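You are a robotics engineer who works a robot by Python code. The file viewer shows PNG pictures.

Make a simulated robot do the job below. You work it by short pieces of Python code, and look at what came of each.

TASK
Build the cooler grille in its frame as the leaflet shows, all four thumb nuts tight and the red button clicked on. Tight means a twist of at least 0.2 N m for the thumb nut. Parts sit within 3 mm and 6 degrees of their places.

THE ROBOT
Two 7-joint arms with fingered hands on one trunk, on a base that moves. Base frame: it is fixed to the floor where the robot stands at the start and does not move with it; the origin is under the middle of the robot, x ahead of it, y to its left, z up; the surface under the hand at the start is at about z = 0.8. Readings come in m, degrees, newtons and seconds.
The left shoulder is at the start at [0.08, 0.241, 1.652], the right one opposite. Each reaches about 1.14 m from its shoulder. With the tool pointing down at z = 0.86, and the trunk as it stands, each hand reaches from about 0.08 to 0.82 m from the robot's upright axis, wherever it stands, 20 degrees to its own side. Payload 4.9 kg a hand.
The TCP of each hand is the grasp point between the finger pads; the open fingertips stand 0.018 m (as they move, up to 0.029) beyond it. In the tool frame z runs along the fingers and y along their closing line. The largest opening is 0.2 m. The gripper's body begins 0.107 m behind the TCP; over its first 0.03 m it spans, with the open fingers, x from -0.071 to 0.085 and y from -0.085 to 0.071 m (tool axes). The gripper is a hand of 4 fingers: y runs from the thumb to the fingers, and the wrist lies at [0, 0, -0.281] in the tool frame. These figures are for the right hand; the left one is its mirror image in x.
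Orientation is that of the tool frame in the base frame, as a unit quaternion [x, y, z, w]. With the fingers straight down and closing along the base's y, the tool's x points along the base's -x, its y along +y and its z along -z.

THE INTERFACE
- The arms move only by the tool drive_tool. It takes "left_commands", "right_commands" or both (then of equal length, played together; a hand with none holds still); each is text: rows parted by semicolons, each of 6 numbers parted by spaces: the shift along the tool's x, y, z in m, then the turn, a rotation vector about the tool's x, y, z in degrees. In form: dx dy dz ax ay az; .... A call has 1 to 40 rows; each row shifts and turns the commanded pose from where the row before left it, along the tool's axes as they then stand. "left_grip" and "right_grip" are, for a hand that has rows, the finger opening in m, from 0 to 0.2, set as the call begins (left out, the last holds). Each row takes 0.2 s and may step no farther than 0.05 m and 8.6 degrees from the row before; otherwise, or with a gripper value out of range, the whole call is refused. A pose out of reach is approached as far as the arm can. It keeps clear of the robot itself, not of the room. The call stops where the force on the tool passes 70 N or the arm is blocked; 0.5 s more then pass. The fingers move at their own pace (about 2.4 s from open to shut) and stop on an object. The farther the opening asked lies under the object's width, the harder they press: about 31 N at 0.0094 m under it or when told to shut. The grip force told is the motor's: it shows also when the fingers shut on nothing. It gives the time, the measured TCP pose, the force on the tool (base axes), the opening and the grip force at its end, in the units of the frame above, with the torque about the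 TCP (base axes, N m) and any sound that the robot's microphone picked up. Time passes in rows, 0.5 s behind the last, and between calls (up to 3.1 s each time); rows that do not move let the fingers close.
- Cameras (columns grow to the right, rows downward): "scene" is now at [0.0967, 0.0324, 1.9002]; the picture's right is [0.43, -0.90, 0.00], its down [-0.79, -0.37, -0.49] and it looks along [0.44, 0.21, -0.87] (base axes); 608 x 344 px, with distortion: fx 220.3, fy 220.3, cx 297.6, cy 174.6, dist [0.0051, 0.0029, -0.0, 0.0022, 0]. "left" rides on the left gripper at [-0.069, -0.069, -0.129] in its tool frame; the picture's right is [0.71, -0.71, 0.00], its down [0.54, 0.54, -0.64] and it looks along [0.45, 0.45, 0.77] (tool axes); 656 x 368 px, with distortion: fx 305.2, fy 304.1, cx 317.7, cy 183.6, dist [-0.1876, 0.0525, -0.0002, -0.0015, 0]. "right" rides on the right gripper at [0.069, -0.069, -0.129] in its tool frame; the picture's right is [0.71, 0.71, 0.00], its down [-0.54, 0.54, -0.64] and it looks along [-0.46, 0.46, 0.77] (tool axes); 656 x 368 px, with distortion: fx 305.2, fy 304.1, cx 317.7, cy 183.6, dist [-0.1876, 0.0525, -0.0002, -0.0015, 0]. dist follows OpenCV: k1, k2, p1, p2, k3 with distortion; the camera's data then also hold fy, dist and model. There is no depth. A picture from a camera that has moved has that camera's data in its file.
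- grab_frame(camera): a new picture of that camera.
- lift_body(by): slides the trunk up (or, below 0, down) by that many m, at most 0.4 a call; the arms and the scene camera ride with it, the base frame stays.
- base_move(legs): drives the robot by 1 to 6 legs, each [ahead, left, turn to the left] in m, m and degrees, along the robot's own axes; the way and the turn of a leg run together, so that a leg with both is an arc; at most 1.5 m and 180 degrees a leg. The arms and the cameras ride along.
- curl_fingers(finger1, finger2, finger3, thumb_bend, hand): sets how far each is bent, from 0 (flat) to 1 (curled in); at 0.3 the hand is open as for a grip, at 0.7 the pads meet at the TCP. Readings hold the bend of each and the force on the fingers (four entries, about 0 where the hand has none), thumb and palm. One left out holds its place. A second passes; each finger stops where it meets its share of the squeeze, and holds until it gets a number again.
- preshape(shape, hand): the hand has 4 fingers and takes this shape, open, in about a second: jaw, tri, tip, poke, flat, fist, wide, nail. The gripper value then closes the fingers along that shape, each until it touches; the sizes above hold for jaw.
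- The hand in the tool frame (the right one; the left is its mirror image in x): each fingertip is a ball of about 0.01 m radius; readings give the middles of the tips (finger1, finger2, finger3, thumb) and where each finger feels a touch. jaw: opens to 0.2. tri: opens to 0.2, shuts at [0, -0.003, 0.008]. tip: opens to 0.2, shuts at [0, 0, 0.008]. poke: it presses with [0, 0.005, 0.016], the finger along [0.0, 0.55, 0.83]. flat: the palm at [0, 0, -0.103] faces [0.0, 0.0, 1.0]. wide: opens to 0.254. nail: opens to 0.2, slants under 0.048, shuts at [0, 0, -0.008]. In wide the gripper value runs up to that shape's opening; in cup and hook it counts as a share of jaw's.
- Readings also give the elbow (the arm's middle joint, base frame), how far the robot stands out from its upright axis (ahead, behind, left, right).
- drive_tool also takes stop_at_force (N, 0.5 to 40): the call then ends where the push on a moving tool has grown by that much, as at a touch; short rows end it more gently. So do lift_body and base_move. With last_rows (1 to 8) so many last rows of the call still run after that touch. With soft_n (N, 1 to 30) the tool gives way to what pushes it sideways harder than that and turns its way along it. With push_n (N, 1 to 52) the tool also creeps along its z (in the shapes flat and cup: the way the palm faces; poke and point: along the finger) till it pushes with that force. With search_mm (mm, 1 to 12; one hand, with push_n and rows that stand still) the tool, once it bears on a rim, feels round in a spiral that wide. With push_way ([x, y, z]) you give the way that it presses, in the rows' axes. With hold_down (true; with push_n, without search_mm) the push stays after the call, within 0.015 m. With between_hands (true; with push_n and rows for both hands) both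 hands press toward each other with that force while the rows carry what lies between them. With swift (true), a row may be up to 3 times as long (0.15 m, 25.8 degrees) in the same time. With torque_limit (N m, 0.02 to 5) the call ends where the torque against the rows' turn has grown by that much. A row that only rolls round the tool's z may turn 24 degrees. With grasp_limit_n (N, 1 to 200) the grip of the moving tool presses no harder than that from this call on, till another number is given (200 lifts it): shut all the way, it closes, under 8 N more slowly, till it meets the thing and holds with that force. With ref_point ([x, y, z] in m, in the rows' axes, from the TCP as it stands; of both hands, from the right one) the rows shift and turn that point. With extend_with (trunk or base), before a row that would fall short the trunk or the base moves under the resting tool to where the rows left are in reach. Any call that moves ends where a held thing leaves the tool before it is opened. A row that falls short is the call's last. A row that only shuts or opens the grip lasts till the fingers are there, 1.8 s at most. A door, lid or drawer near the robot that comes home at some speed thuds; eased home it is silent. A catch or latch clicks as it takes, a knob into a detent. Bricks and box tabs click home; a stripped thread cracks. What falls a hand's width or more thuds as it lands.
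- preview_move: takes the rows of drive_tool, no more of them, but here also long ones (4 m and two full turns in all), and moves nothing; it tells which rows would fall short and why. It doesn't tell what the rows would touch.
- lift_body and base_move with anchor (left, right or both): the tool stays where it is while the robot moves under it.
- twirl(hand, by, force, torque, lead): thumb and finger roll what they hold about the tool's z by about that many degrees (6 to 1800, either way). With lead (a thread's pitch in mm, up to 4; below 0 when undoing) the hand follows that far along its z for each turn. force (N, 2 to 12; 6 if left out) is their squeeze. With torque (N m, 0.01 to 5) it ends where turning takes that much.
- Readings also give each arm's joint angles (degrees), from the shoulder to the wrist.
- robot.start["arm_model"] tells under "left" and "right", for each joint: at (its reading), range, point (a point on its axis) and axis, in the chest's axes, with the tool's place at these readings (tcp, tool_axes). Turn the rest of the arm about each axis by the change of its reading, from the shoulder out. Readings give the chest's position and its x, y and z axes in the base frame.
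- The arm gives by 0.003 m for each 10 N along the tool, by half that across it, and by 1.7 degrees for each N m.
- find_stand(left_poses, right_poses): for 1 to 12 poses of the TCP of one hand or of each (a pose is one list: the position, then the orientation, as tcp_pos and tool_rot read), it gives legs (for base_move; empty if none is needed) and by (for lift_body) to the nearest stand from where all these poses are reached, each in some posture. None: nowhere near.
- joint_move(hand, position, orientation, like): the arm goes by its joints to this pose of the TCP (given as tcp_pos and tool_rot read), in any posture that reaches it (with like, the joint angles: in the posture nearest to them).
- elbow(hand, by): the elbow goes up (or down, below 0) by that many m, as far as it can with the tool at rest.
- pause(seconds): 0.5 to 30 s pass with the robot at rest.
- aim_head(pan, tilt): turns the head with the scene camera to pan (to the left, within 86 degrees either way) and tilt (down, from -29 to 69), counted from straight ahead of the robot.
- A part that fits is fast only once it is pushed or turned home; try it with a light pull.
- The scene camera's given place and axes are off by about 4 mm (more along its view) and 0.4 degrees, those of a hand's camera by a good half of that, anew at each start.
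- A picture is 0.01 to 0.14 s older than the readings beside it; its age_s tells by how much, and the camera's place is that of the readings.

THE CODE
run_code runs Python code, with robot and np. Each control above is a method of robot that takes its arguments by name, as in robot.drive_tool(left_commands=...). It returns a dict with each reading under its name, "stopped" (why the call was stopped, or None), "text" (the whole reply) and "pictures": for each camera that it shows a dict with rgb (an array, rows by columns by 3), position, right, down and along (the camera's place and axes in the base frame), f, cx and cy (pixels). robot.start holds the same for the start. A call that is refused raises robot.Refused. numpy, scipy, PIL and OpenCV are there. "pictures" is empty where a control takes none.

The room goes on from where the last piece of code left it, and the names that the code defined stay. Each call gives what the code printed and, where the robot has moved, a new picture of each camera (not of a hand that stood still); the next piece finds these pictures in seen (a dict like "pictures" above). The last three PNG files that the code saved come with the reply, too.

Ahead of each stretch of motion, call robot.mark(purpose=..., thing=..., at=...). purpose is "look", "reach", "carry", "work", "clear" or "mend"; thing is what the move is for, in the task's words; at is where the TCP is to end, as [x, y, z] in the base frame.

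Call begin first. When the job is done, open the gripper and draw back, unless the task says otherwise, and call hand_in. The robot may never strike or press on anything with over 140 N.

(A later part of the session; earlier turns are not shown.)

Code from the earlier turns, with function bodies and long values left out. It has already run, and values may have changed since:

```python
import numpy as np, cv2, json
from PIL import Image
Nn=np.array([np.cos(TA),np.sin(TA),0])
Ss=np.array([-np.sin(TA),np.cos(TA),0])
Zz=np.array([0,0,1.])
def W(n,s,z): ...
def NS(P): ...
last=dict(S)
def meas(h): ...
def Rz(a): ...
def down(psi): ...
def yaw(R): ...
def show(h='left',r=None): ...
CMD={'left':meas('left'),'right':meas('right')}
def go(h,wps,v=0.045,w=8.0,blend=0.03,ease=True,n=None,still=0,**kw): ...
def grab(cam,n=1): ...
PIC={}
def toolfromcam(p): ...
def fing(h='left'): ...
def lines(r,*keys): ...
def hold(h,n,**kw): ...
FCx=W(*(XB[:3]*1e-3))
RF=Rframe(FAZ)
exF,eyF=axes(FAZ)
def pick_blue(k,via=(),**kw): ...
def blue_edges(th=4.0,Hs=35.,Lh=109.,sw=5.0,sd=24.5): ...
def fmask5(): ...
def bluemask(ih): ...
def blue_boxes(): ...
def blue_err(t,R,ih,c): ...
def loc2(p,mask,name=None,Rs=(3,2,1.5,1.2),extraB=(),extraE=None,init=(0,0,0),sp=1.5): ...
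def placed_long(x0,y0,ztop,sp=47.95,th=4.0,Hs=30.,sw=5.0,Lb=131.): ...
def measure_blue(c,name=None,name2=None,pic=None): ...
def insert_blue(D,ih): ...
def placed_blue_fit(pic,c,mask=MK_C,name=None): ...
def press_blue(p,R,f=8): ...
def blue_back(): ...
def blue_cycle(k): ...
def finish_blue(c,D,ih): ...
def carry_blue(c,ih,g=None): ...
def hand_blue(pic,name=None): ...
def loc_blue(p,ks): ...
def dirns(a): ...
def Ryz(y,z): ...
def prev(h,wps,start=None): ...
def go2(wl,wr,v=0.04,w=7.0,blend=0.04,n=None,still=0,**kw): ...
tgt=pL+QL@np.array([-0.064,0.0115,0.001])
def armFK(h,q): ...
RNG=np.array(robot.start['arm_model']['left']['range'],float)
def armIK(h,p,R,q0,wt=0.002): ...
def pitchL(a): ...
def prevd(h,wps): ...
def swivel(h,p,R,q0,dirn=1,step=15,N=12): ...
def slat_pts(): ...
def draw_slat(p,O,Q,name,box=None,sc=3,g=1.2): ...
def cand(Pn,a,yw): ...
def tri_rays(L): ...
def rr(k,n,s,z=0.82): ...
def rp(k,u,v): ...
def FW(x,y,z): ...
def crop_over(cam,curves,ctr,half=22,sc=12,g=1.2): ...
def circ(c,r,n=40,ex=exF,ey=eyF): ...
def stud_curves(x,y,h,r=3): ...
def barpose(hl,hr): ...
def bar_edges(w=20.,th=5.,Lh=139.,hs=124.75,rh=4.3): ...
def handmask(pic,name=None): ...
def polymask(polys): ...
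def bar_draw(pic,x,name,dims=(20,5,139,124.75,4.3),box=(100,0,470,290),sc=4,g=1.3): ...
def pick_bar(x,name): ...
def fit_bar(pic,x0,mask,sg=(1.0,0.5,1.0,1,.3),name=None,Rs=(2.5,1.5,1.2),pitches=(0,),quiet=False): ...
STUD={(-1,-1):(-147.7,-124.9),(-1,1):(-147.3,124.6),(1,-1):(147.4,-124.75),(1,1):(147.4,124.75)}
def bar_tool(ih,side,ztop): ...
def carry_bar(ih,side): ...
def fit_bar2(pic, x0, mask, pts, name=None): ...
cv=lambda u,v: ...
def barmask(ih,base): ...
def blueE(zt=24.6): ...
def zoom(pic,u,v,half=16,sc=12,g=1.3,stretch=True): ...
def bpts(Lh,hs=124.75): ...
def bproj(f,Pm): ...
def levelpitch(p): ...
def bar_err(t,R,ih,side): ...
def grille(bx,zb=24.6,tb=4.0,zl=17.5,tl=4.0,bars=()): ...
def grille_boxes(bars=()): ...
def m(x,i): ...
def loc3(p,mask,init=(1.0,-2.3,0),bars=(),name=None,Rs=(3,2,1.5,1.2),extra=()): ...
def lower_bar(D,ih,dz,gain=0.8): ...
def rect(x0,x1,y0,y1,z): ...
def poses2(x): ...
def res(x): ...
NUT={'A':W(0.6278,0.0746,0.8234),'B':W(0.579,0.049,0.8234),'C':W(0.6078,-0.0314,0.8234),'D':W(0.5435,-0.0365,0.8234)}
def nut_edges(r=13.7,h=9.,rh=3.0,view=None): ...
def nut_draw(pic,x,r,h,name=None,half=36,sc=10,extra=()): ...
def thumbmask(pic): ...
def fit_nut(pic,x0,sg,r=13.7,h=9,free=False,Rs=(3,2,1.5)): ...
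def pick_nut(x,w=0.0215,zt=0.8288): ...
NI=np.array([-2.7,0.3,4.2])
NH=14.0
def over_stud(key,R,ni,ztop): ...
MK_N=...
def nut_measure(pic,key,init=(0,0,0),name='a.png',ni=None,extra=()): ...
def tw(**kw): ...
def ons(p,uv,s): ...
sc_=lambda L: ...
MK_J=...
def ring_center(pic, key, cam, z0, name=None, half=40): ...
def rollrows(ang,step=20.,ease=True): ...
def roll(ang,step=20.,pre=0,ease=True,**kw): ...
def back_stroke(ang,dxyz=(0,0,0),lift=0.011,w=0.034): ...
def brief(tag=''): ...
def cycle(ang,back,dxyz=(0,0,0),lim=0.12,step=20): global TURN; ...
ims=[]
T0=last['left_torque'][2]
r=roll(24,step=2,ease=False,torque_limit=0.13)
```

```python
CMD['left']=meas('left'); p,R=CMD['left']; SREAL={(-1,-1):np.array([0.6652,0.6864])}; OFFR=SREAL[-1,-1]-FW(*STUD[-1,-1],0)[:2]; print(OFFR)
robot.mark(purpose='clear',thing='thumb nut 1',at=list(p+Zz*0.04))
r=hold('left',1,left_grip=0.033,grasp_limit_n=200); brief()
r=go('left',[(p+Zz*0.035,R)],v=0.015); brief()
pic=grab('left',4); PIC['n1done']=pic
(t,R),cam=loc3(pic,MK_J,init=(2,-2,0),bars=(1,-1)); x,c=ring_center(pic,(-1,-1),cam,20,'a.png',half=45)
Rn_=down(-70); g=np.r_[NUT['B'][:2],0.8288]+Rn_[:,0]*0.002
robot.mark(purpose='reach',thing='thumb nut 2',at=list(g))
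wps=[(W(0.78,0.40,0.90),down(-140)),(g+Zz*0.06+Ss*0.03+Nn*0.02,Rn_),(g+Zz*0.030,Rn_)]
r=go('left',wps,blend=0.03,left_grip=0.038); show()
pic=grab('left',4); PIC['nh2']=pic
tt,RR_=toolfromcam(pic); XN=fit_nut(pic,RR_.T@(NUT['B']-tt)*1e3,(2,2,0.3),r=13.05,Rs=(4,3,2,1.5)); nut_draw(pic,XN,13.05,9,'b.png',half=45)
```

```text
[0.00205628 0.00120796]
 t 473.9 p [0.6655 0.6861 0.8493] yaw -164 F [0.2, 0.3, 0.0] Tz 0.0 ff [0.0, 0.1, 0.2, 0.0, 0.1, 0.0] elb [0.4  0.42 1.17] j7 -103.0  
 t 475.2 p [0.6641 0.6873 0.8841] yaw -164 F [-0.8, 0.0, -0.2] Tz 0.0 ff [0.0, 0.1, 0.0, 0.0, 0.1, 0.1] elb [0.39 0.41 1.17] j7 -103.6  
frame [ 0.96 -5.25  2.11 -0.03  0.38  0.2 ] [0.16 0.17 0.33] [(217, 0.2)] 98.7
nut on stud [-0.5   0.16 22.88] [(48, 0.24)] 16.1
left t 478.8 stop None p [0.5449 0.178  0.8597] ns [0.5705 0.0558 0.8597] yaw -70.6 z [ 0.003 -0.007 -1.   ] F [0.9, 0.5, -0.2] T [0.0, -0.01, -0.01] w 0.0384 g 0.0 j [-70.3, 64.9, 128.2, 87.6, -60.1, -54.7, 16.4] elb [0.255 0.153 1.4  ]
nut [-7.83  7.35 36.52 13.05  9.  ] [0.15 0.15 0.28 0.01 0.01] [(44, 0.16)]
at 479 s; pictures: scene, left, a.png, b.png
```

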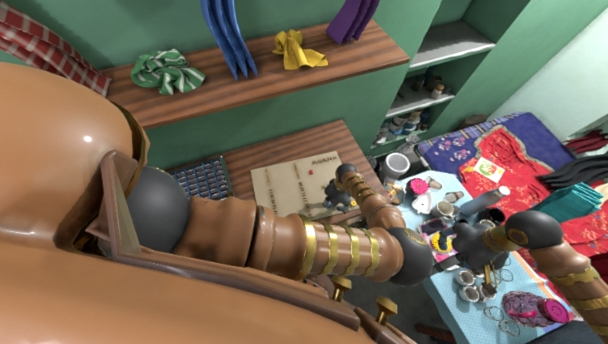

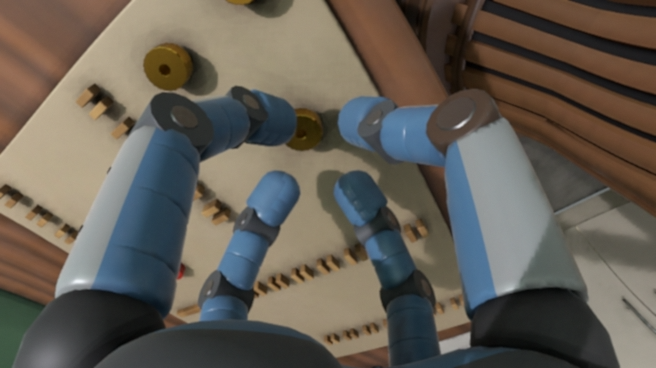

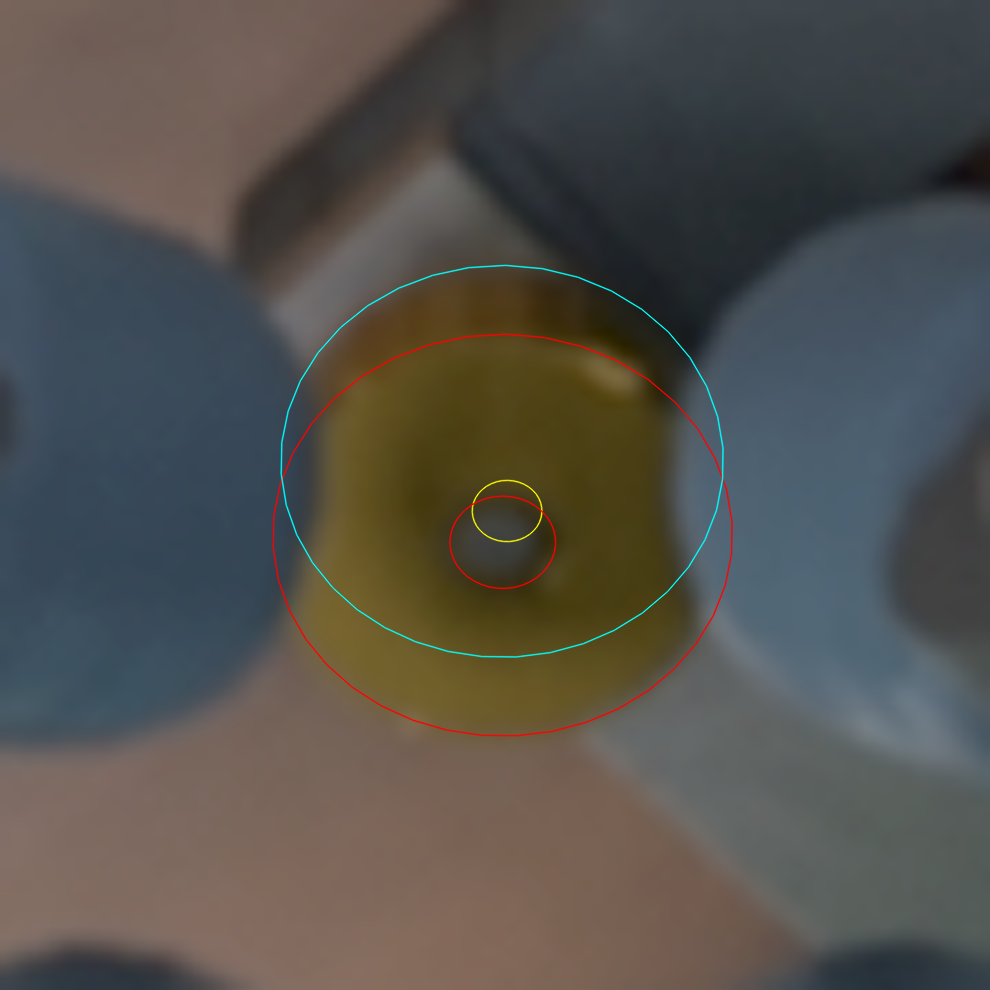

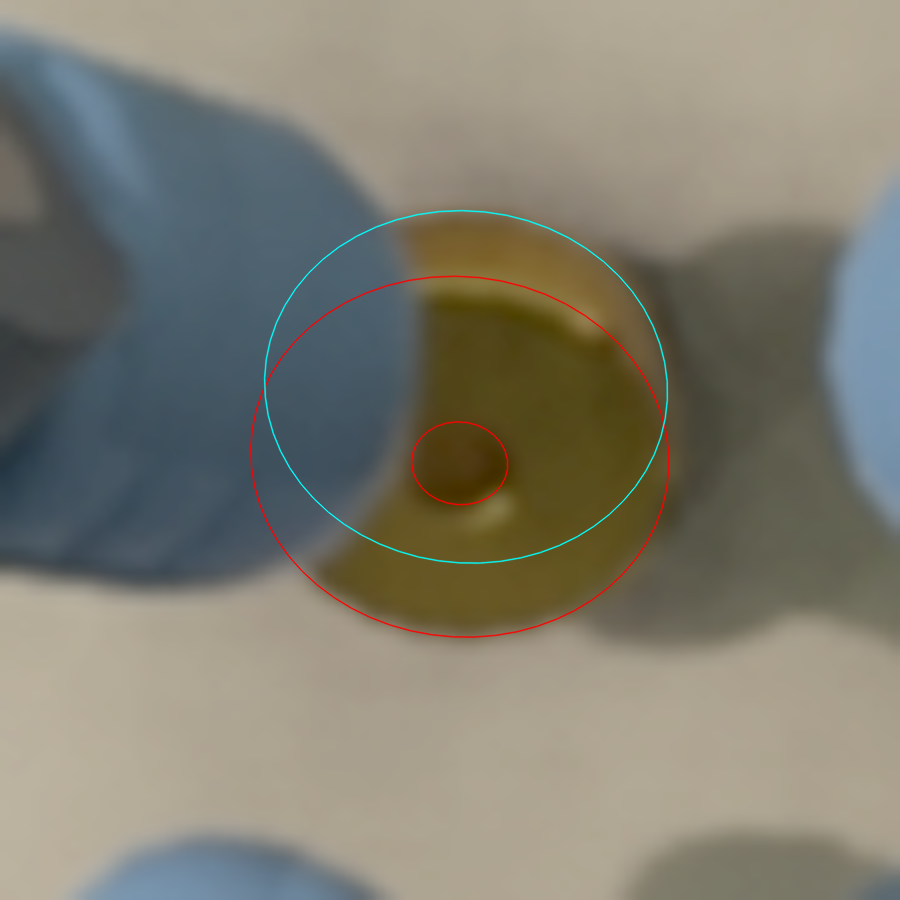

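```python
import inspect
print(meas('left')); print(CMD['left']); print(XN)
```

```text
(array([0.5449, 0.178 , 0.8597]), array([[-0.33178259,  0.94335234,  0.00258412],
       [ 0.94332834,  0.33179259, -0.00673232],
       [-0.00720834,  0.00020401, -0.999974  ]]))
(array([0.55211623, 0.17605256, 0.8588    ]), array([[-0.34202014,  0.93969262,  0.        ],
       [ 0.93969262,  0.34202014,  0.        ],
       [ 0.        ,  0.        , -1.        ]]))
[-7.8333955   7.35495268 36.52035929 13.05004256  9.00003507]
at 479 s; pictures: none, as the robot has not moved
```

```python
robot.mark(purpose='reach',thing='thumb nut 2',at=[0.553,0.175,0.829])
CMD['left']=(meas('left')[0],CMD['left'][1])
pick_nut(XN)
brief('grip')
p=grab('left',2); Image.fromarray(p['rgb']).save('a.png')
Image.fromarray(zoom(p,317,158,60,5)).save('b.png') if isinstance(zoom(p,317,158,60,5),np.ndarray) else zoom(p,317,158,60,5).save('b.png')
```

```text
left t 480.6 stop None p [0.5547 0.1753 0.8288] ns [0.5795 0.0511 0.8288] yaw -70.6 z [ 0.    -0.003 -1.   ] F [-0.4, -0.1, -0.8] T [0.03, 0.02, -0.01] w 0.0384 g 0.1 j [-67.7, 62.1, 128.2, 81.4, -60.8, -52.4, 18.5] elb [0.276 0.158 1.381]
left t 481.9 stop None p [0.5547 0.1753 0.8289] ns [0.5795 0.0511 0.8289] yaw -70.6 z [ 0.    -0.003 -1.   ] F [-0.2, -0.3, -0.3] T [-0.01, 0.01, 0.0] w 0.0229 g 6.0 j [-67.7, 62.1, 128.2, 81.4, -60.7, -52.3, 18.4] elb [0.276 0.158 1.381]
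w 0.0229 g 6.0 bend [0.66, 0.66, 0.66, 0.66] ff [4.2, 3.9, 3.9, 0.0, 4.2, 0.1] tips [[-0.0195, -0.0001, 0.0068], [-0.0002, 0.0206, 0.0063], [0.02, -0.0001, 0.0071], [0.0006, -0.0191, 0.007]] {'left_touch': [[-0.0119, -0.0009, 0.0073], [-0.0014, 0.0124, 0.0076], [0.0133, 0.0008, 0.0065], [0.0014, -0.0103, 0.0078]]}
grip t 481.9 p [0.5547 0.1753 0.8289] yaw -71 F [-0.2, -0.3, -0.3] Tz 0.0 ff [4.2, 3.9, 3.9, 0.0, 4.2, 0.1] elb [0.28 0.16 1.38] j7 18.4
at 482 s; pictures: scene, left, a.png, b.png
```

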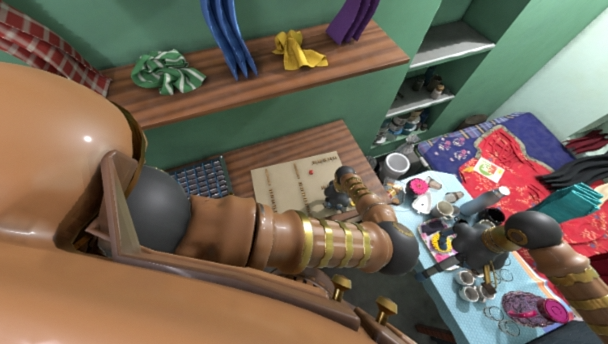

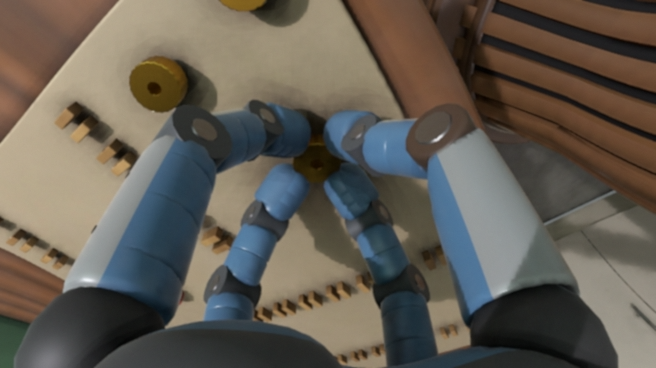

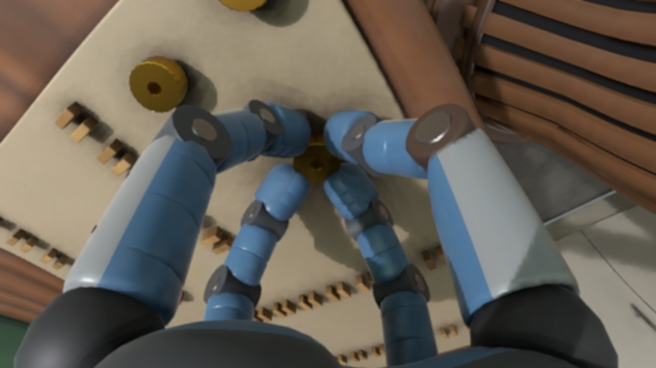

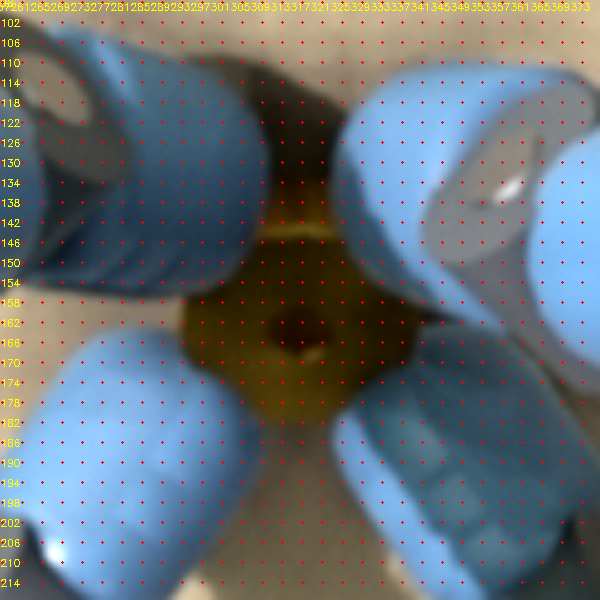

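```python
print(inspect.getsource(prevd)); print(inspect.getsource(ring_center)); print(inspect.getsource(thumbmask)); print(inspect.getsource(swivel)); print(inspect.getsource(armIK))
print(OFFR, NI, NH)
p=grab('left',3)
R1=down(38)
tgt=FW(*STUD[(1,-1)],0)+OFFR; tgt[2]=0.882
wps=[(CMD['left'][0]+Zz*0.05,CMD['left'][1]),(W(0.86,0.42,0.915),down(-20)),(W(0.86,0.74,0.91),down(30)),(tgt+Zz*0.012,R1),(tgt,R1)]
print(prevd('left',wps))
```

```text
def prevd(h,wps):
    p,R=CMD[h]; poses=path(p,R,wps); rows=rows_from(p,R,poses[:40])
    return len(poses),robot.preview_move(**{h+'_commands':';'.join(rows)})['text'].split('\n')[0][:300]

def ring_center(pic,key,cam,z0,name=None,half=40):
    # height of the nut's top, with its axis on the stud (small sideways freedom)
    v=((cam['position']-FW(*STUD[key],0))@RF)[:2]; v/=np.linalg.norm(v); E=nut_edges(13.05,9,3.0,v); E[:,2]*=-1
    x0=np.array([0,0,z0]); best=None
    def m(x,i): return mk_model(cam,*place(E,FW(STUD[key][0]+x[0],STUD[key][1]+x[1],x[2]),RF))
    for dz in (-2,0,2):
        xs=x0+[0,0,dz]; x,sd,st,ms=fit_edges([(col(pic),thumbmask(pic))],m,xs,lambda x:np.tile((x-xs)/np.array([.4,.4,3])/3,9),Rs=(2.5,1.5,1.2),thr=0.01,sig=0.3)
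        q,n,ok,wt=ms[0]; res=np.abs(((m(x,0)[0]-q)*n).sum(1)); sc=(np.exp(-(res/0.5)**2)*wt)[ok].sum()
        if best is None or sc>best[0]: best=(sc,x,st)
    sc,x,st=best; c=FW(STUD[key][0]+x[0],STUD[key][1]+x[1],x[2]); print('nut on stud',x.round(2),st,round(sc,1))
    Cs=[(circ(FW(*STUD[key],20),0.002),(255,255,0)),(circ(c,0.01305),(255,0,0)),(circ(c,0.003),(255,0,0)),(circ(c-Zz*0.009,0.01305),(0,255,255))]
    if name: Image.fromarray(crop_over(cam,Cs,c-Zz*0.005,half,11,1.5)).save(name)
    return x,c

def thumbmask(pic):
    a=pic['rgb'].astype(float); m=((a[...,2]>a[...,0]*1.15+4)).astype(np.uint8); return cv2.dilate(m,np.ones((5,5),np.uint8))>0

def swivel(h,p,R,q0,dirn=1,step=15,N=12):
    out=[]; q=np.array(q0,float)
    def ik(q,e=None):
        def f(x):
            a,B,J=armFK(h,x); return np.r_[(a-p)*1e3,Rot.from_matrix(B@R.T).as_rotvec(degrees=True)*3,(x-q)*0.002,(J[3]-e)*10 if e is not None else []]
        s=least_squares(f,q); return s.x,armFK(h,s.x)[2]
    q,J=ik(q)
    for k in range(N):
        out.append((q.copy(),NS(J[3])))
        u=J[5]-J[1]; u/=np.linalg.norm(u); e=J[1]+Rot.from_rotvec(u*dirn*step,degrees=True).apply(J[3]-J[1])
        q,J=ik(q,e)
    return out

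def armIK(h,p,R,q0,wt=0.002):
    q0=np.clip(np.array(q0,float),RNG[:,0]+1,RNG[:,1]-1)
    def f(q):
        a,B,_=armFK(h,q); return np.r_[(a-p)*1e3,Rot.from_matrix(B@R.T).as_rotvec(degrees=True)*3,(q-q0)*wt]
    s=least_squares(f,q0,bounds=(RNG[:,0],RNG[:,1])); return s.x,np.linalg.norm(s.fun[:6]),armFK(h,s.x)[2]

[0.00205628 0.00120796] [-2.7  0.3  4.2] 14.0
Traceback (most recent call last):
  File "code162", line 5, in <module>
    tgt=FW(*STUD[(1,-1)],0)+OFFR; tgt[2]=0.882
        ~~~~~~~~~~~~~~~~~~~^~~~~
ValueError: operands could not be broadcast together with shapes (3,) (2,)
at 482 s; pictures: none, as the robot has not moved
```

```python
def studp(key,z): 
    t=FW(*STUD[key],0).copy(); t[:2]+=OFFR; t[2]=z; return t
tgt=studp((1,-1),0.882)
wps=[(CMD['left'][0]+Zz*0.05,CMD['left'][1]),(W(0.86,0.42,0.915),down(-20)),(W(0.86,0.74,0.91),down(30)),(tgt+Zz*0.012,R1),(tgt,R1)]
print(tgt,NS(tgt)); print(prevd('left',wps))
q=np.array(last['left_joint angles'])
for P,Rr in wps:
    q,e,J=armIK('left',P,Rr,q); print(NS(P).round(3),q.round(0),round(e,2),NS(J[3]).round(3))
```

```text
[0.59243381 0.97238796 0.882     ] [0.78885404 0.82111234 0.882     ]
(23, 'every row is in reach')
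[0.579 0.051 0.879] [-69.  66. 127.  88. -62. -56.  17.] 0.0 [0.258 0.14  1.407]
[0.86  0.42  0.915] [-23.  59. 119.  97. -53. -69.  14.] 0.0 [0.564 0.184 1.366]
[0.86 0.74 0.91] [ 17.  57. 114.  90. -54. -70.  32.] 0.0 [0.731 0.38  1.352]
[0.789 0.821 0.894] [ 26.  53. 114.  91. -51. -72.  29.] 0.0 [0.733 0.441 1.331]
[0.789 0.821 0.882] [ 27.  52. 114.  89. -50. -70.  30.] 0.0 [0.73  0.444 1.326]
at 482 s; pictures: scene
```

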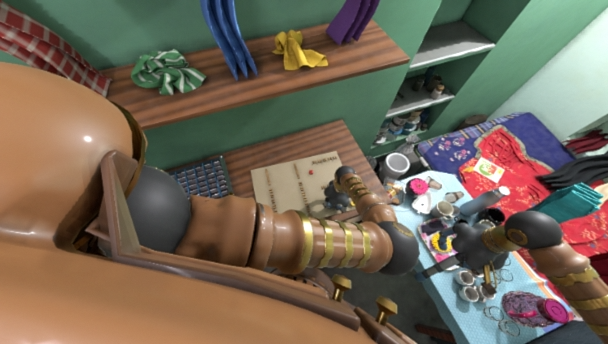

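```python
for d in (1,-1):
    for qq,e in swivel('left',tgt,R1,q,d,12,7): print(d,qq.round(0),e.round(3))
print(RNG)
```

```text
1 [ 27.  52. 114.  89. -50. -70.  30.] [0.73  0.444 1.326]
1 [ 23.  45. 108.  89. -44. -77.  36.] [0.69  0.438 1.286]
1 [ 20.  37. 102.  89. -37. -82.  43.] [0.647 0.441 1.25 ]
1 [ 18.  29.  94.  89. -29. -87.  50.] [0.601 0.456 1.22 ]
1 [ 18.  21.  86.  89. -21. -91.  58.] [0.556 0.479 1.196]
1 [ 23.  13.  72.  89. -13. -93.  66.] [0.513 0.512 1.18 ]
1 [ 49.   7.  37.  89.  -4. -94.  74.] [0.475 0.55  1.172]
-1 [ 27.  52. 114.  89. -50. -70.  30.] [0.73  0.444 1.326]
-1 [ 31.  59. 121.  89. -56. -63.  24.] [0.764 0.461 1.368]
-1 [ 36.  66. 127.  89. -62. -56.  19.] [0.791 0.488 1.41 ]
-1 [ 42.  72. 134.  89. -67. -48.  14.] [0.81  0.522 1.45 ]
-1 [ 48.  78. 141.  89. -72. -40.  10.] [0.82  0.564 1.487]
-1 [ 55.  82. 149.  89. -78. -32.   6.] [0.82  0.611 1.519]
-1 [ 62.  86. 157.  89. -83. -23.   3.] [0.811 0.66  1.544]
[[-107.  107.]
 [ -66.  124.]
 [-147.  147.]
 [   2.  147.]
 [-164.  164.]
 [-115.  115.]
 [-172.  172.]]
at 482 s; pictures: none, as the robot has not moved
```

```python
robot.mark(purpose='carry',thing='thumb nut 2',at=tgt.round(4).tolist())
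p0,R0=CMD['left']
r=go('left',[(p0+Zz*0.055,R0),(W(0.86,0.40,0.915),down(-20)),(W(0.87,0.55,0.912),down(5))],blend=0.04); show(); fing()
```

```text
left t 485.8 stop None p [0.7381 0.7245 0.9103] ns [0.8774 0.5476 0.9103] yaw -65.5 z [-0.002  0.001 -1.   ] F [0.0, 0.6, -1.0] T [0.04, -0.01, 0.02] w 0.0234 g 7.6 j [-16.5, 43.2, 108.0, 96.6, -40.9, -82.7, -34.0] elb [0.573 0.277 1.276]
w 0.0234 g 7.6 bend [0.67, 0.66, 0.66, 0.66] ff [5.3, 5.3, 5.2, 0.0, 4.9, 0.1] tips [[-0.0195, -0.0001, 0.0068], [0.0004, 0.0212, 0.0068], [0.02, -0.0001, 0.0071], [0.0006, -0.0191, 0.007]] {'left_touch': [[-0.0118, -0.0002, 0.0074], [-0.0002, 0.0126, 0.0074], [0.0126, 0.0014, 0.0069], [0.0007, -0.0109, 0.007]]}
at 486 s; pictures: scene, left
```

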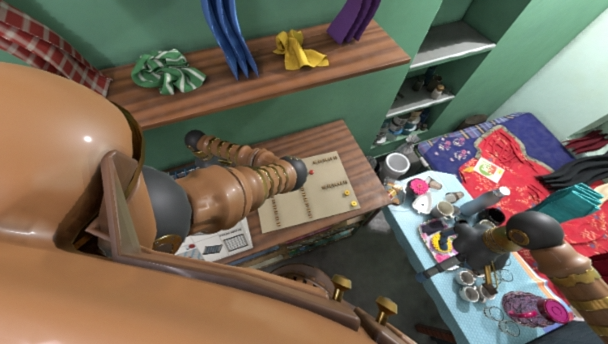

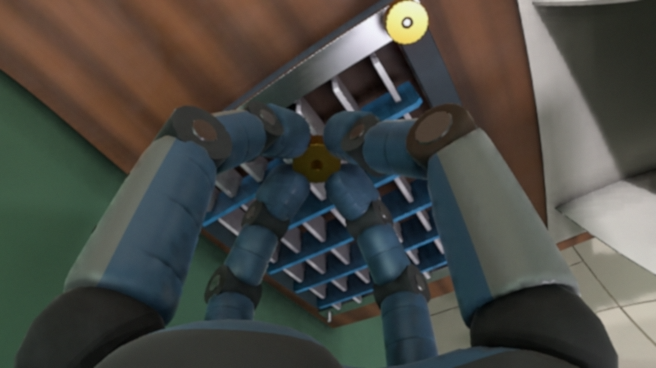

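```python
R0=np.diag([-1.,1,-1]); print(down(38).round(3), R1.round(3), yaw(R1), yaw(CMD['left'][1]))
print(CMD['left'][0],meas('left')[0])
glob=set()
for k,v in list(globals().items()):
    if inspect.isfunction(v) and v.__code__.co_filename.startswith('code'):
        def names(c):
            s=set(c.co_names)
            for cc in c.co_consts:
                if hasattr(cc,'co_names'): s|=names(cc)
            return s
        glob|={n for n in names(v.__code__) if n in globals() and not inspect.isfunction(globals()[n]) and not inspect.ismodule(globals()[n])}
print(sorted(glob))
```

```text
[[-0.788 -0.616  0.   ]
 [-0.616  0.788  0.   ]
 [ 0.     0.    -1.   ]] [[-0.788 -0.616  0.   ]
 [-0.616  0.788  0.   ]
 [ 0.     0.    -1.   ]] 38.0 -65.00000000000001
[0.73033574 0.72526527 0.912     ] [0.7381 0.7245 0.9103]
['AM', 'BC0', 'BL', 'BREL', 'BX', 'CMD', 'EBR', 'EBl', 'EF', 'ES', 'FAZ', 'FCx', 'GREL', 'LOG', 'M1', 'MK_4', 'MK_5', 'MK_C', 'MK_G', 'MK_N', 'MNT', 'MT', 'NH', 'NI', 'Nn', 'OFFR', 'PAR', 'PIC', 'PSI_M', 'PT', 'PT_', 'Q1', 'QSR', 'R0', 'RF', 'RNG', 'RTC', 'Rot', 'SL', 'SPX', 'SR', 'STUD', 'Slerp', 'Ss', 'TC', 'TCAM', 'TURN', 'VIS', 'XBL', 'XOFF', 'XS', 'ZB', 'Zz', 'bp', 'bpics', 'd', 'exB', 'exF', 'exM', 'eyB', 'eyF', 'eyM', 'fp', 'ims', 'keep', 'last', 'lp', 'lr', 'pics', 'robot', 'tcam', 'views', 'wm', 'x']
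at 486 s; pictures: none, as the robot has not moved
```

```python
pm,Rm=meas('left'); CMD['left']=(pm,Rz(-0.2)@Rm)
tgt=studp((1,-1),0.882)
r=go('left',[(W(0.845,0.74,0.905),down(5)),(tgt+Zz*0.012,down(36)),(tgt,down(38))],blend=0.04); show(); fing()
print((meas('left')[0]-tgt).round(4))
pic=grab('left',3)
```

```text
left t 489.3 stop None p [0.5903 0.9712 0.8817] ns [0.7865 0.8204 0.8817] yaw 37.8 z [-0.001  0.004 -1.   ] F [1.3, 0.0, 0.5] T [0.01, 0.01, -0.01] w 0.0228 g 3.0 j [25.9, 52.4, 114.8, 90.8, -49.5, -71.0, 28.5] elb [0.733 0.445 1.325]
w 0.0228 g 3.0 bend [0.66, 0.66, 0.66, 0.66] ff [2.9, 3.2, 2.8, 0.0, 2.9, 0.0] tips [[-0.0199, 0.0, 0.0082], [-0.0004, 0.0212, 0.007], [0.0193, 0.0016, 0.0069], [0.0006, -0.0191, 0.007]] {'left_touch': [[-0.0114, -0.0001, 0.0082], [-0.0002, 0.0131, 0.0067], [0.0124, 0.0003, 0.0068], [0.0007, -0.0112, 0.0068]]}
[-0.0021 -0.0012 -0.0003]
at 489 s; pictures: scene, left
```

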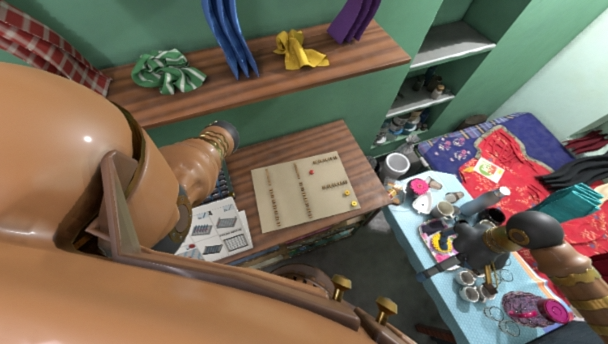

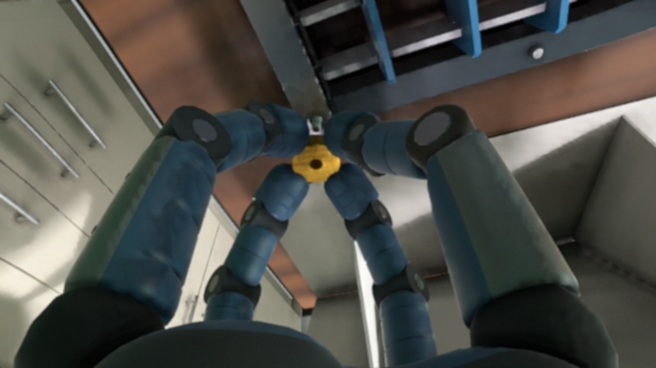

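```python
def nut_measureJ(pic,key,init=(0,0,0),name='a.png',ni=None,extra=()):
    (t,R),cam=loc3(pic,MK_J,init=init,bars=(1,-1),name='b.png',extra=extra)
    x=fit_nut(pic,NI if ni is None else ni,(1.5,1.5,0.7),r=13.05,h=9,Rs=(2.5,1.5,1.2))
    c=t+R@x[:3]*1e-3; e=(c-FCx)@RF*1e3-np.r_[STUD[key],20+NH]; print('nut - stud (x left, y back, gap)',e.round(2),'tilt',np.degrees(R[:2,2]).round(2))
    Cs=[(circ(FW(*STUD[key],z),0.003),(255,255,0)) for z in (5.5,20)]+[(np.array([FW(STUD[key][0]+a*10,STUD[key][1]+b*13.6,5.5) for a,b in ((1,1),(1,-1),(-1,-1),(-1,1),(1,1))]),(255,0,255))]
    Cs+=[(circ(c,0.01305),(255,0,0)),(circ(c,0.003),(255,0,0)),(circ(c-Zz*0.009,0.01305),(0,255,255))]
    Image.fromarray(crop_over(cam,Cs,c-Zz*0.022,48,11,1.7)).save(name)
    return e,x,t,R,cam
e,xn,tt,Rt,cam=nut_measureJ(pic,(1,-1),ni=np.array([-1.5,0,4.2]))
print(tt,meas('left')[0])
```

```text
frame [-0.38 -0.59 -1.04  0.08 -0.01  0.07] [0.18 0.17 0.42] [(40, 0.25)] 15.0
nut [-0.75  0.78  4.45 13.05  9.  ] [0.29 0.29 0.51 0.01 0.01] [(33, 0.43)]
nut - stud (x left, y back, gap) [ 1.09  1.28 16.89] tilt [-0.18 -0.04]
[0.5912663  0.97147518 0.88178258] [0.5903 0.9712 0.8817]
at 489 s; pictures: b.png, a.png
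```

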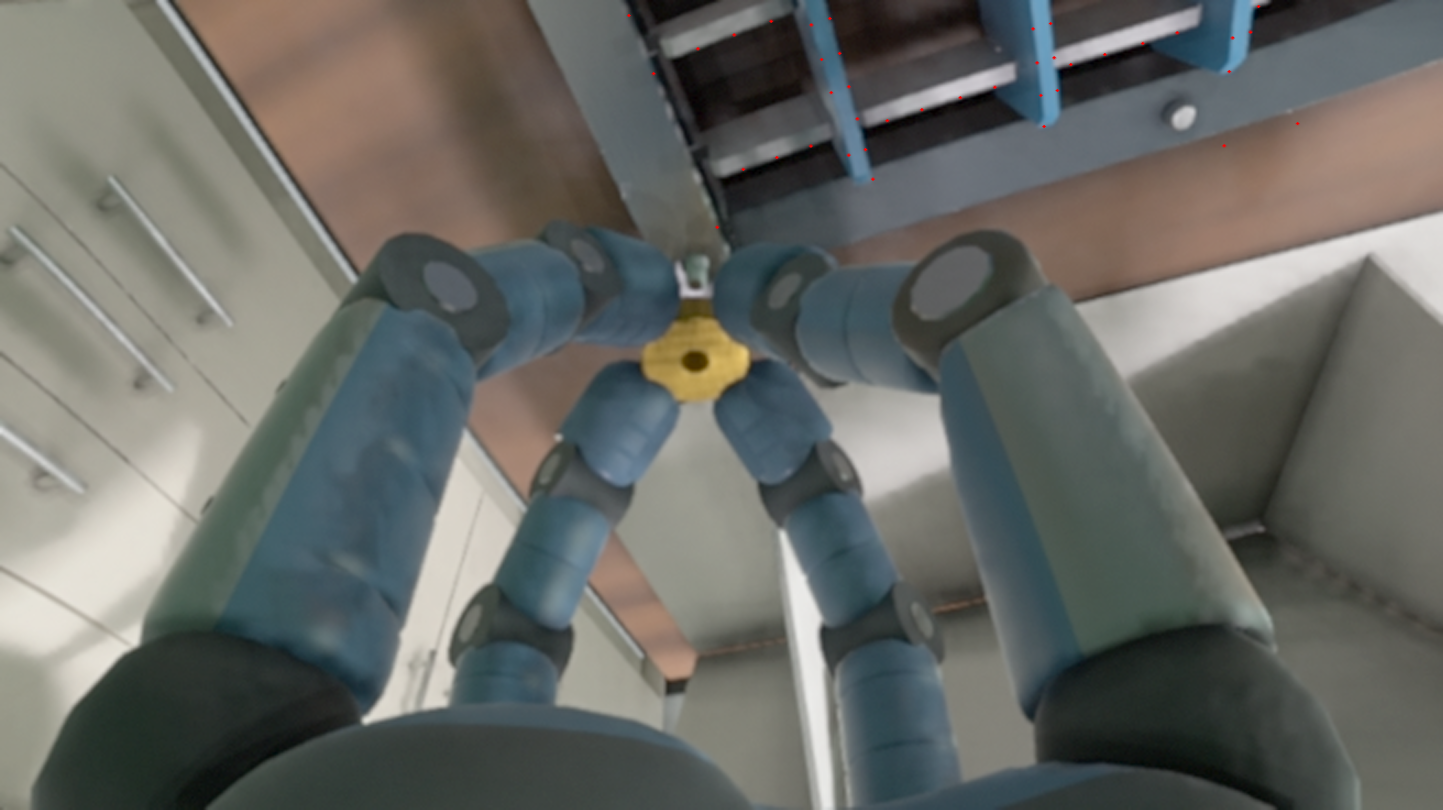

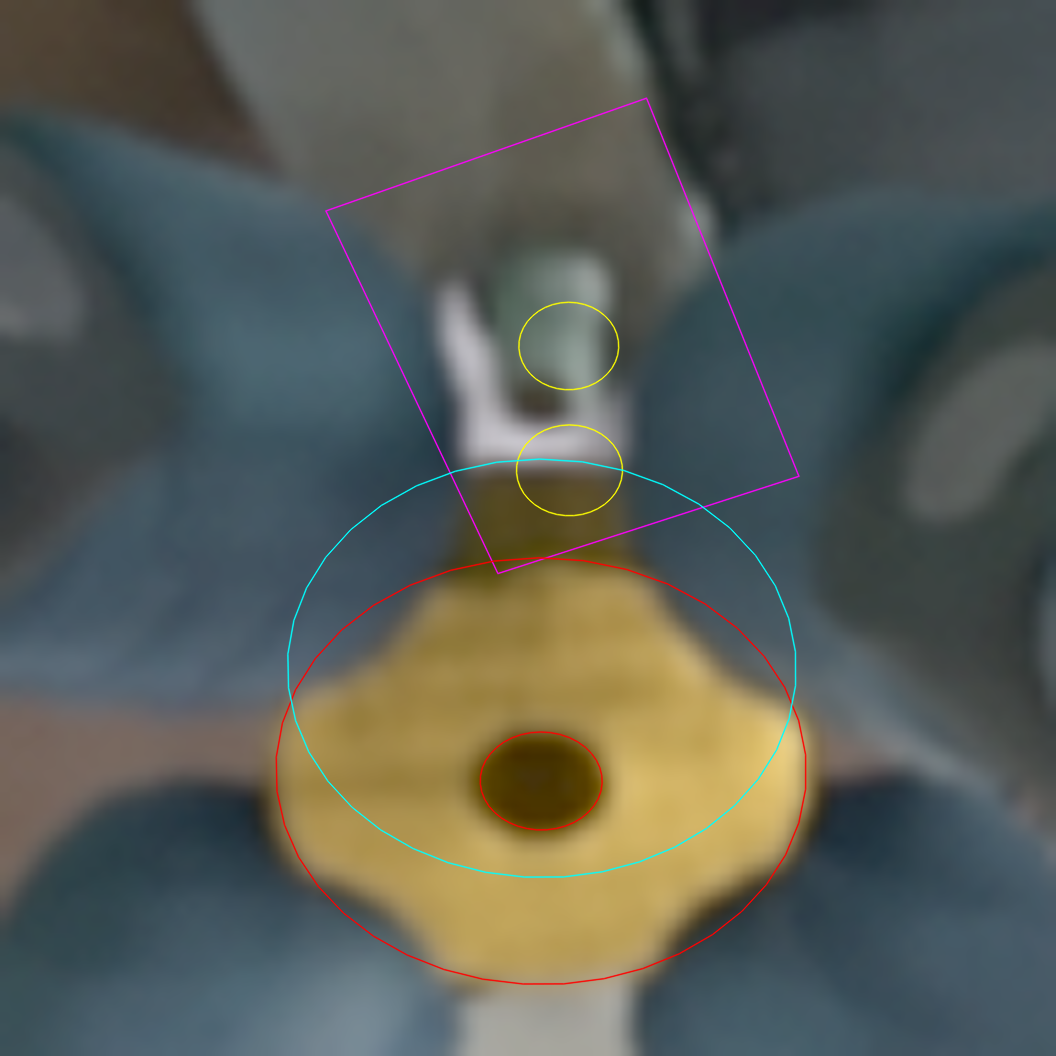

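```python
print(MK_J.mean(), MK_N.mean())
Image.fromarray((pic['rgb']*(1-0.6*MK_J[...,None])).astype(np.uint8)).resize((1312,736)).save('a.png')
for init in [(0,0,0),(3,0,0),(-3,0,0),(0,3,0),(0,-3,0),(3,3,0),(-3,-3,0),(3,-3,0),(-3,3,0)]:
    print(init,end=' '); loc3(pic,MK_J,init=init,bars=(1,-1))
```

```text
0.46114461823966063 0.5321613202545069
(0, 0, 0) frame [-0.38 -0.59 -1.04  0.08 -0.01  0.07] [0.18 0.17 0.42] [(40, 0.25)] 15.0
(3, 0, 0) frame [-0.38 -0.59 -1.04  0.08 -0.01  0.07] [0.18 0.17 0.42] [(40, 0.25)] 15.0
(-3, 0, 0) frame [-4.51 -1.33 -0.6   0.04 -0.03 -0.02] [0.14 0.13 0.31] [(84, 0.29)] 31.4
(0, 3, 0) frame [-0.28 -0.38 -0.51  0.06  0.01  0.04] [0.17 0.16 0.37] [(41, 0.31)] 13.9
(0, -3, 0) frame [-2.89 -3.8   2.03  0.08 -0.13  0.02] [0.19 0.16 0.37] [(68, 0.39)] 22.4
(3, 3, 0) frame [ 6.16  1.34 -0.24  0.03  0.01 -0.  ] [0.24 0.18 0.35] [(47, 0.31)] 15.9
(-3, -3, 0) frame [-4.7  -1.69 -1.74 -0.11 -0.02 -0.03] [0.14 0.13 0.38] [(80, 0.24)] 32.3
(3, -3, 0) frame [ 4.76 -1.78  2.75  0.02 -0.01  0.  ] [0.2  0.18 0.36] [(39, 0.18)] 14.0
(-3, 3, 0) frame [-5.63  2.59 -1.07  0.   -0.03 -0.05] [0.15 0.17 0.4 ] [(63, 0.22)] 28.0
at 489 s; pictures: a.png
```

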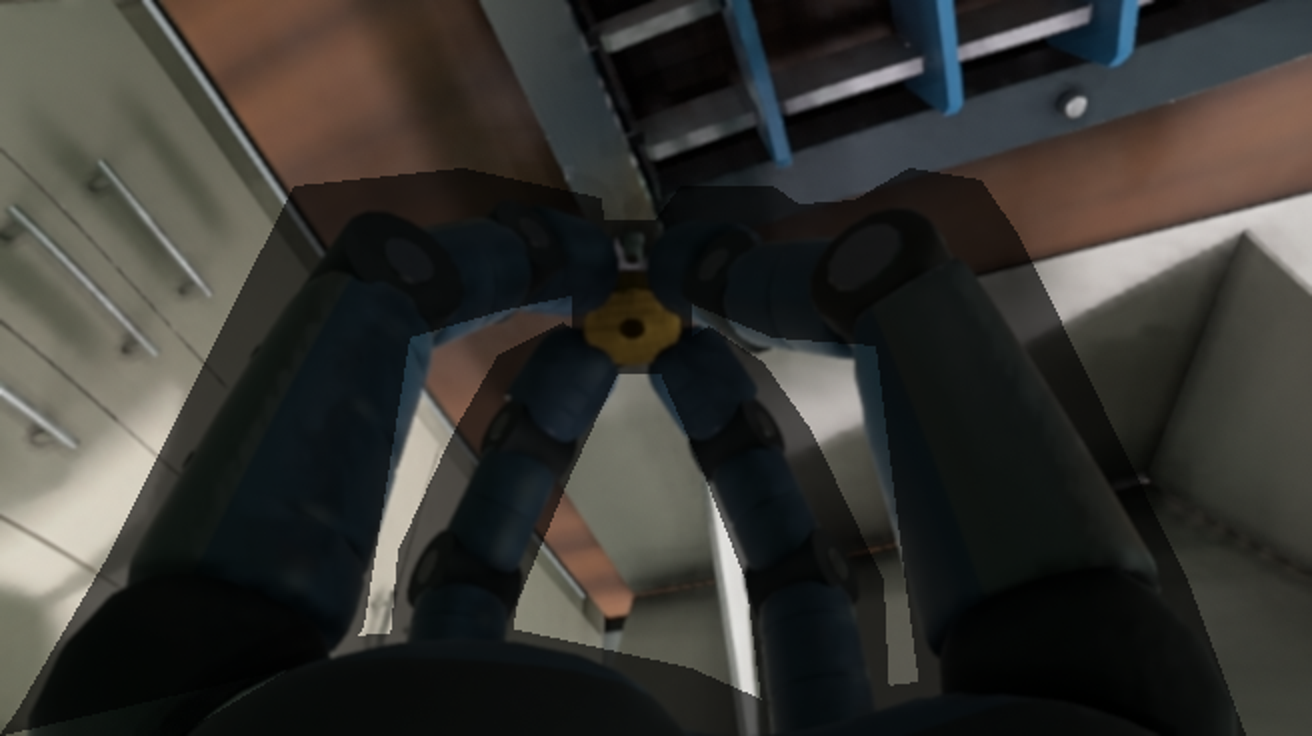

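```python
for init in [(-4.5,-1.3,-0.6),(-4.5,0,0),(-5,-2.5,-1)]:
    print(init,end=' '); loc3(pic,MK_J,init=init,bars=(1,-1))
e,xn,tt,Rt,cam=nut_measureJ(pic,(1,-1),init=(-4.5,-1.3,-0.6),ni=np.array([-0.75,0.7,4.4]))
print(tt,meas('left')[0])
```

```text
(-4.5, -1.3, -0.6) frame [-4.61 -1.51 -1.15 -0.03 -0.03 -0.02] [0.14 0.14 0.36] [(75, 0.24)] 31.9
(-4.5, 0, 0) frame [-4.51 -1.34 -0.61  0.04 -0.03 -0.02] [0.14 0.13 0.31] [(84, 0.28)] 31.5
(-5, -2.5, -1) frame [-4.64 -1.56 -1.33 -0.05 -0.03 -0.02] [0.14 0.14 0.35] [(76, 0.23)] 32.3
frame [-4.61 -1.51 -1.15 -0.03 -0.03 -0.02] [0.14 0.14 0.36] [(75, 0.24)] 31.9
nut [-0.6   1.02  4.82 13.05  9.  ] [0.29 0.29 0.51 0.01 0.01] [(32, 0.35)]
nut - stud (x left, y back, gap) [ 1.38 -3.27 16.42] tilt [-0.16 -0.14]
[0.5870344  0.97055331 0.88167554] [0.5903 0.9712 0.8817]
at 489 s; pictures: b.png, a.png
```

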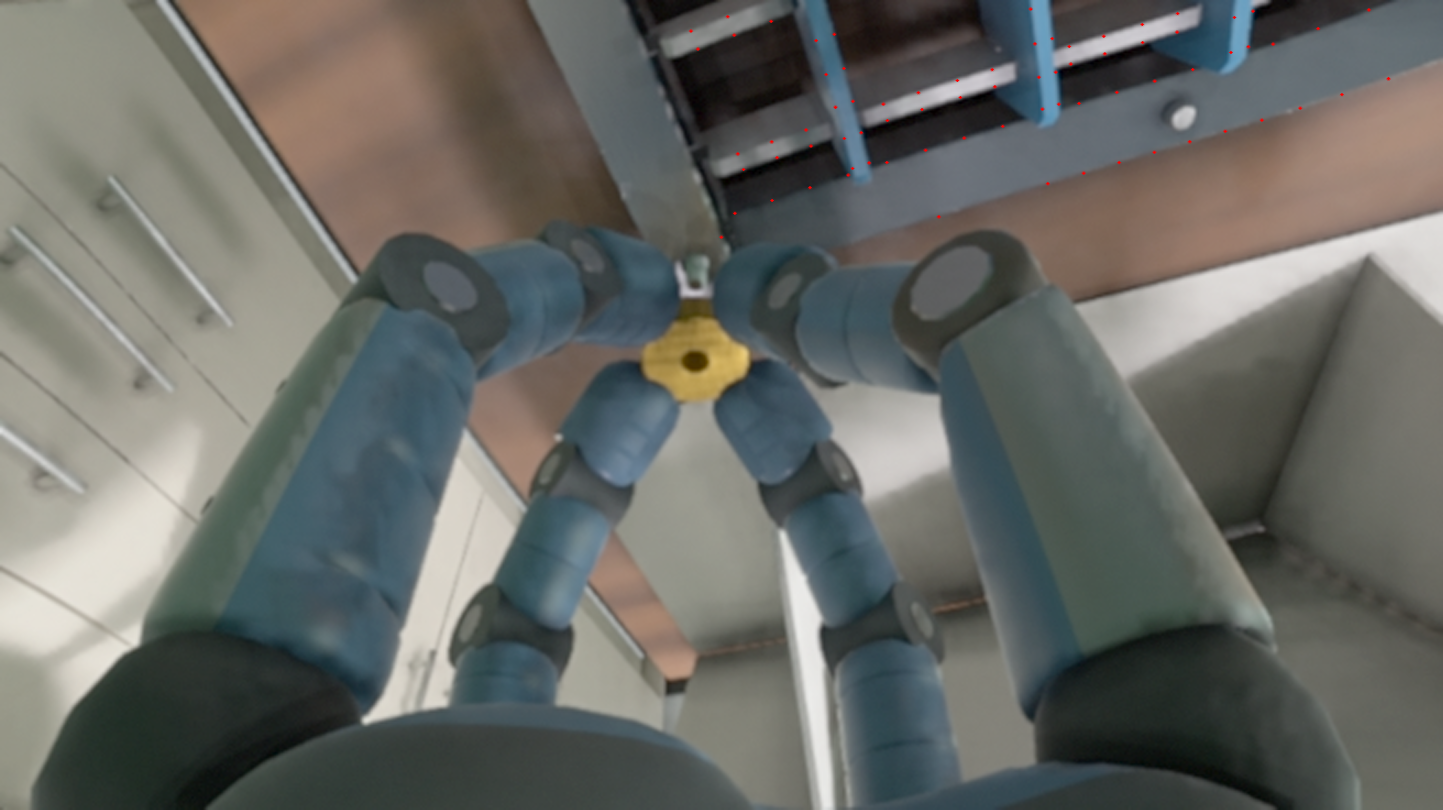

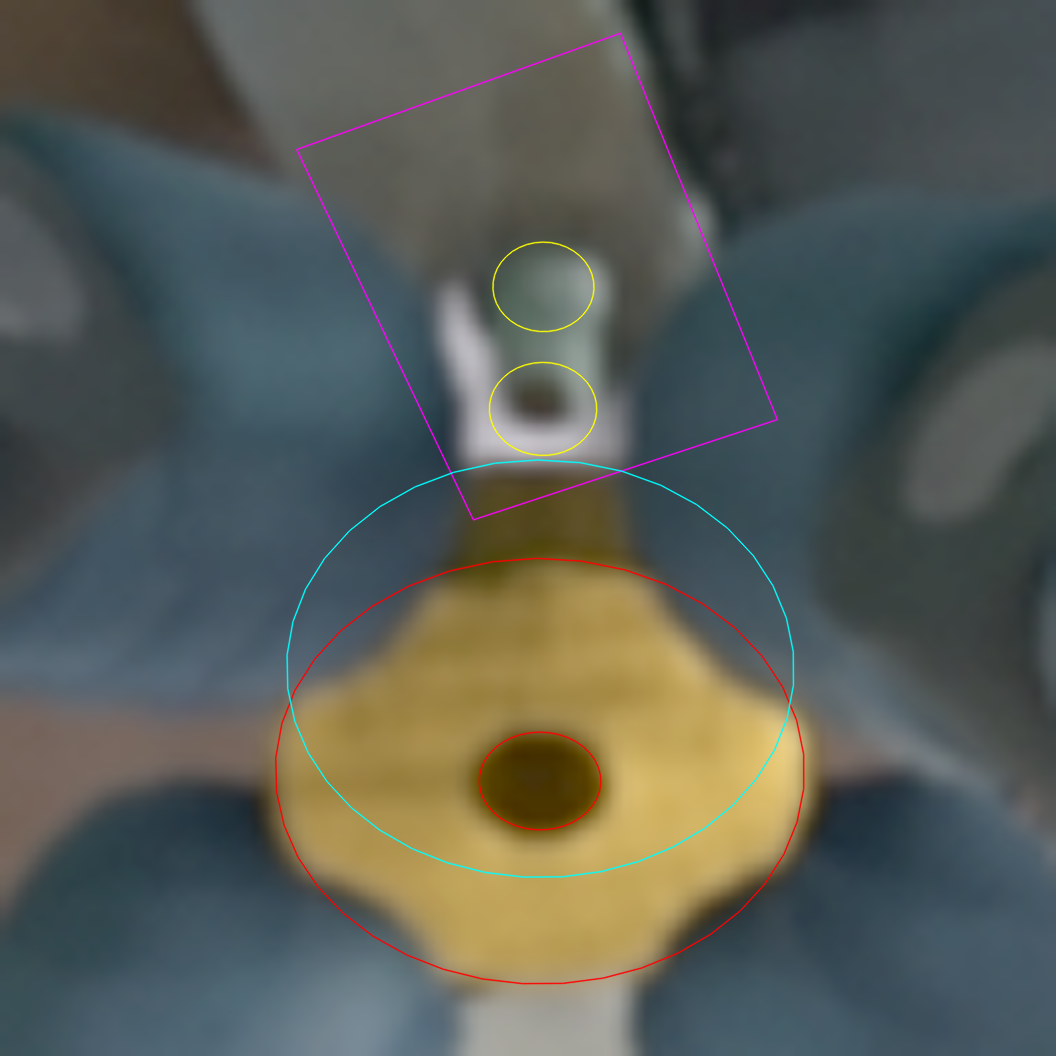

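```python
pc,Rcm=CMD['left']; dv=(-1.85*exF+3.1*eyF)*1e-3
robot.mark(purpose='carry',thing='thumb nut 2',at=(meas('left')[0]+dv-Zz*0.03).round(4).tolist())
r=go('left',[(pc+dv-Zz*0.008,Rcm),(pc+dv-Zz*0.032,Rcm)],v=0.004,blend=0.003,ease=False,stop_at_force=2.5); show(); fing()
pic=grab('left',3)
e,xn,tt,Rt,cam=nut_measureJ(pic,(1,-1),init=(-4.5,-1.3,-0.6),ni=np.array([-0.75,0.7,4.4]))
```

```text
left t 491.8 stop stopped in row 9 (left hand): the force on the tool changed by as much as was asked; the commanded pose now lies on the row's line, as far along as the tool got p [0.5939 0.9711 0.8529] ns [0.79   0.8195 0.8529] yaw 37.9 z [ 0.004 -0.007 -1.   ] F [-1.6, 1.0, -0.4] T [-0.03, 0.03, 0.0] w 0.0234 g 6.0 j [27.2, 50.4, 114.9, 86.2, -48.5, -69.0, 30.0] elb [0.725 0.452 1.314]
w 0.0234 g 6.0 bend [0.66, 0.66, 0.66, 0.66] ff [3.5, 4.4, 3.7, 0.0, 3.7, 0.0] tips [[-0.0199, 0.0, 0.0082], [-0.0004, 0.0212, 0.007], [0.0193, 0.0016, 0.0069], [0.0006, -0.0191, 0.007]] {'left_touch': [[-0.0118, -0.0001, 0.0075], [0.0008, 0.0122, 0.0076], [0.0131, 0.0004, 0.0067], [0.0008, -0.0106, 0.0071]]}
frame [-4.65 -2.44 -1.56  0.   -0.07  0.1 ] [0.11 0.12 0.27] [(79, 0.22)] 32.5
nut [-0.07  1.23  4.88 13.05  9.  ] [0.34 0.35 0.59 0.01 0.01] [(28, 0.5)]
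nut - stud (x left, y back, gap) [  0.44  -1.41 -12.29] tilt [ 0.18 -0.63]
at 492 s; pictures: scene, left, b.png, a.png
```

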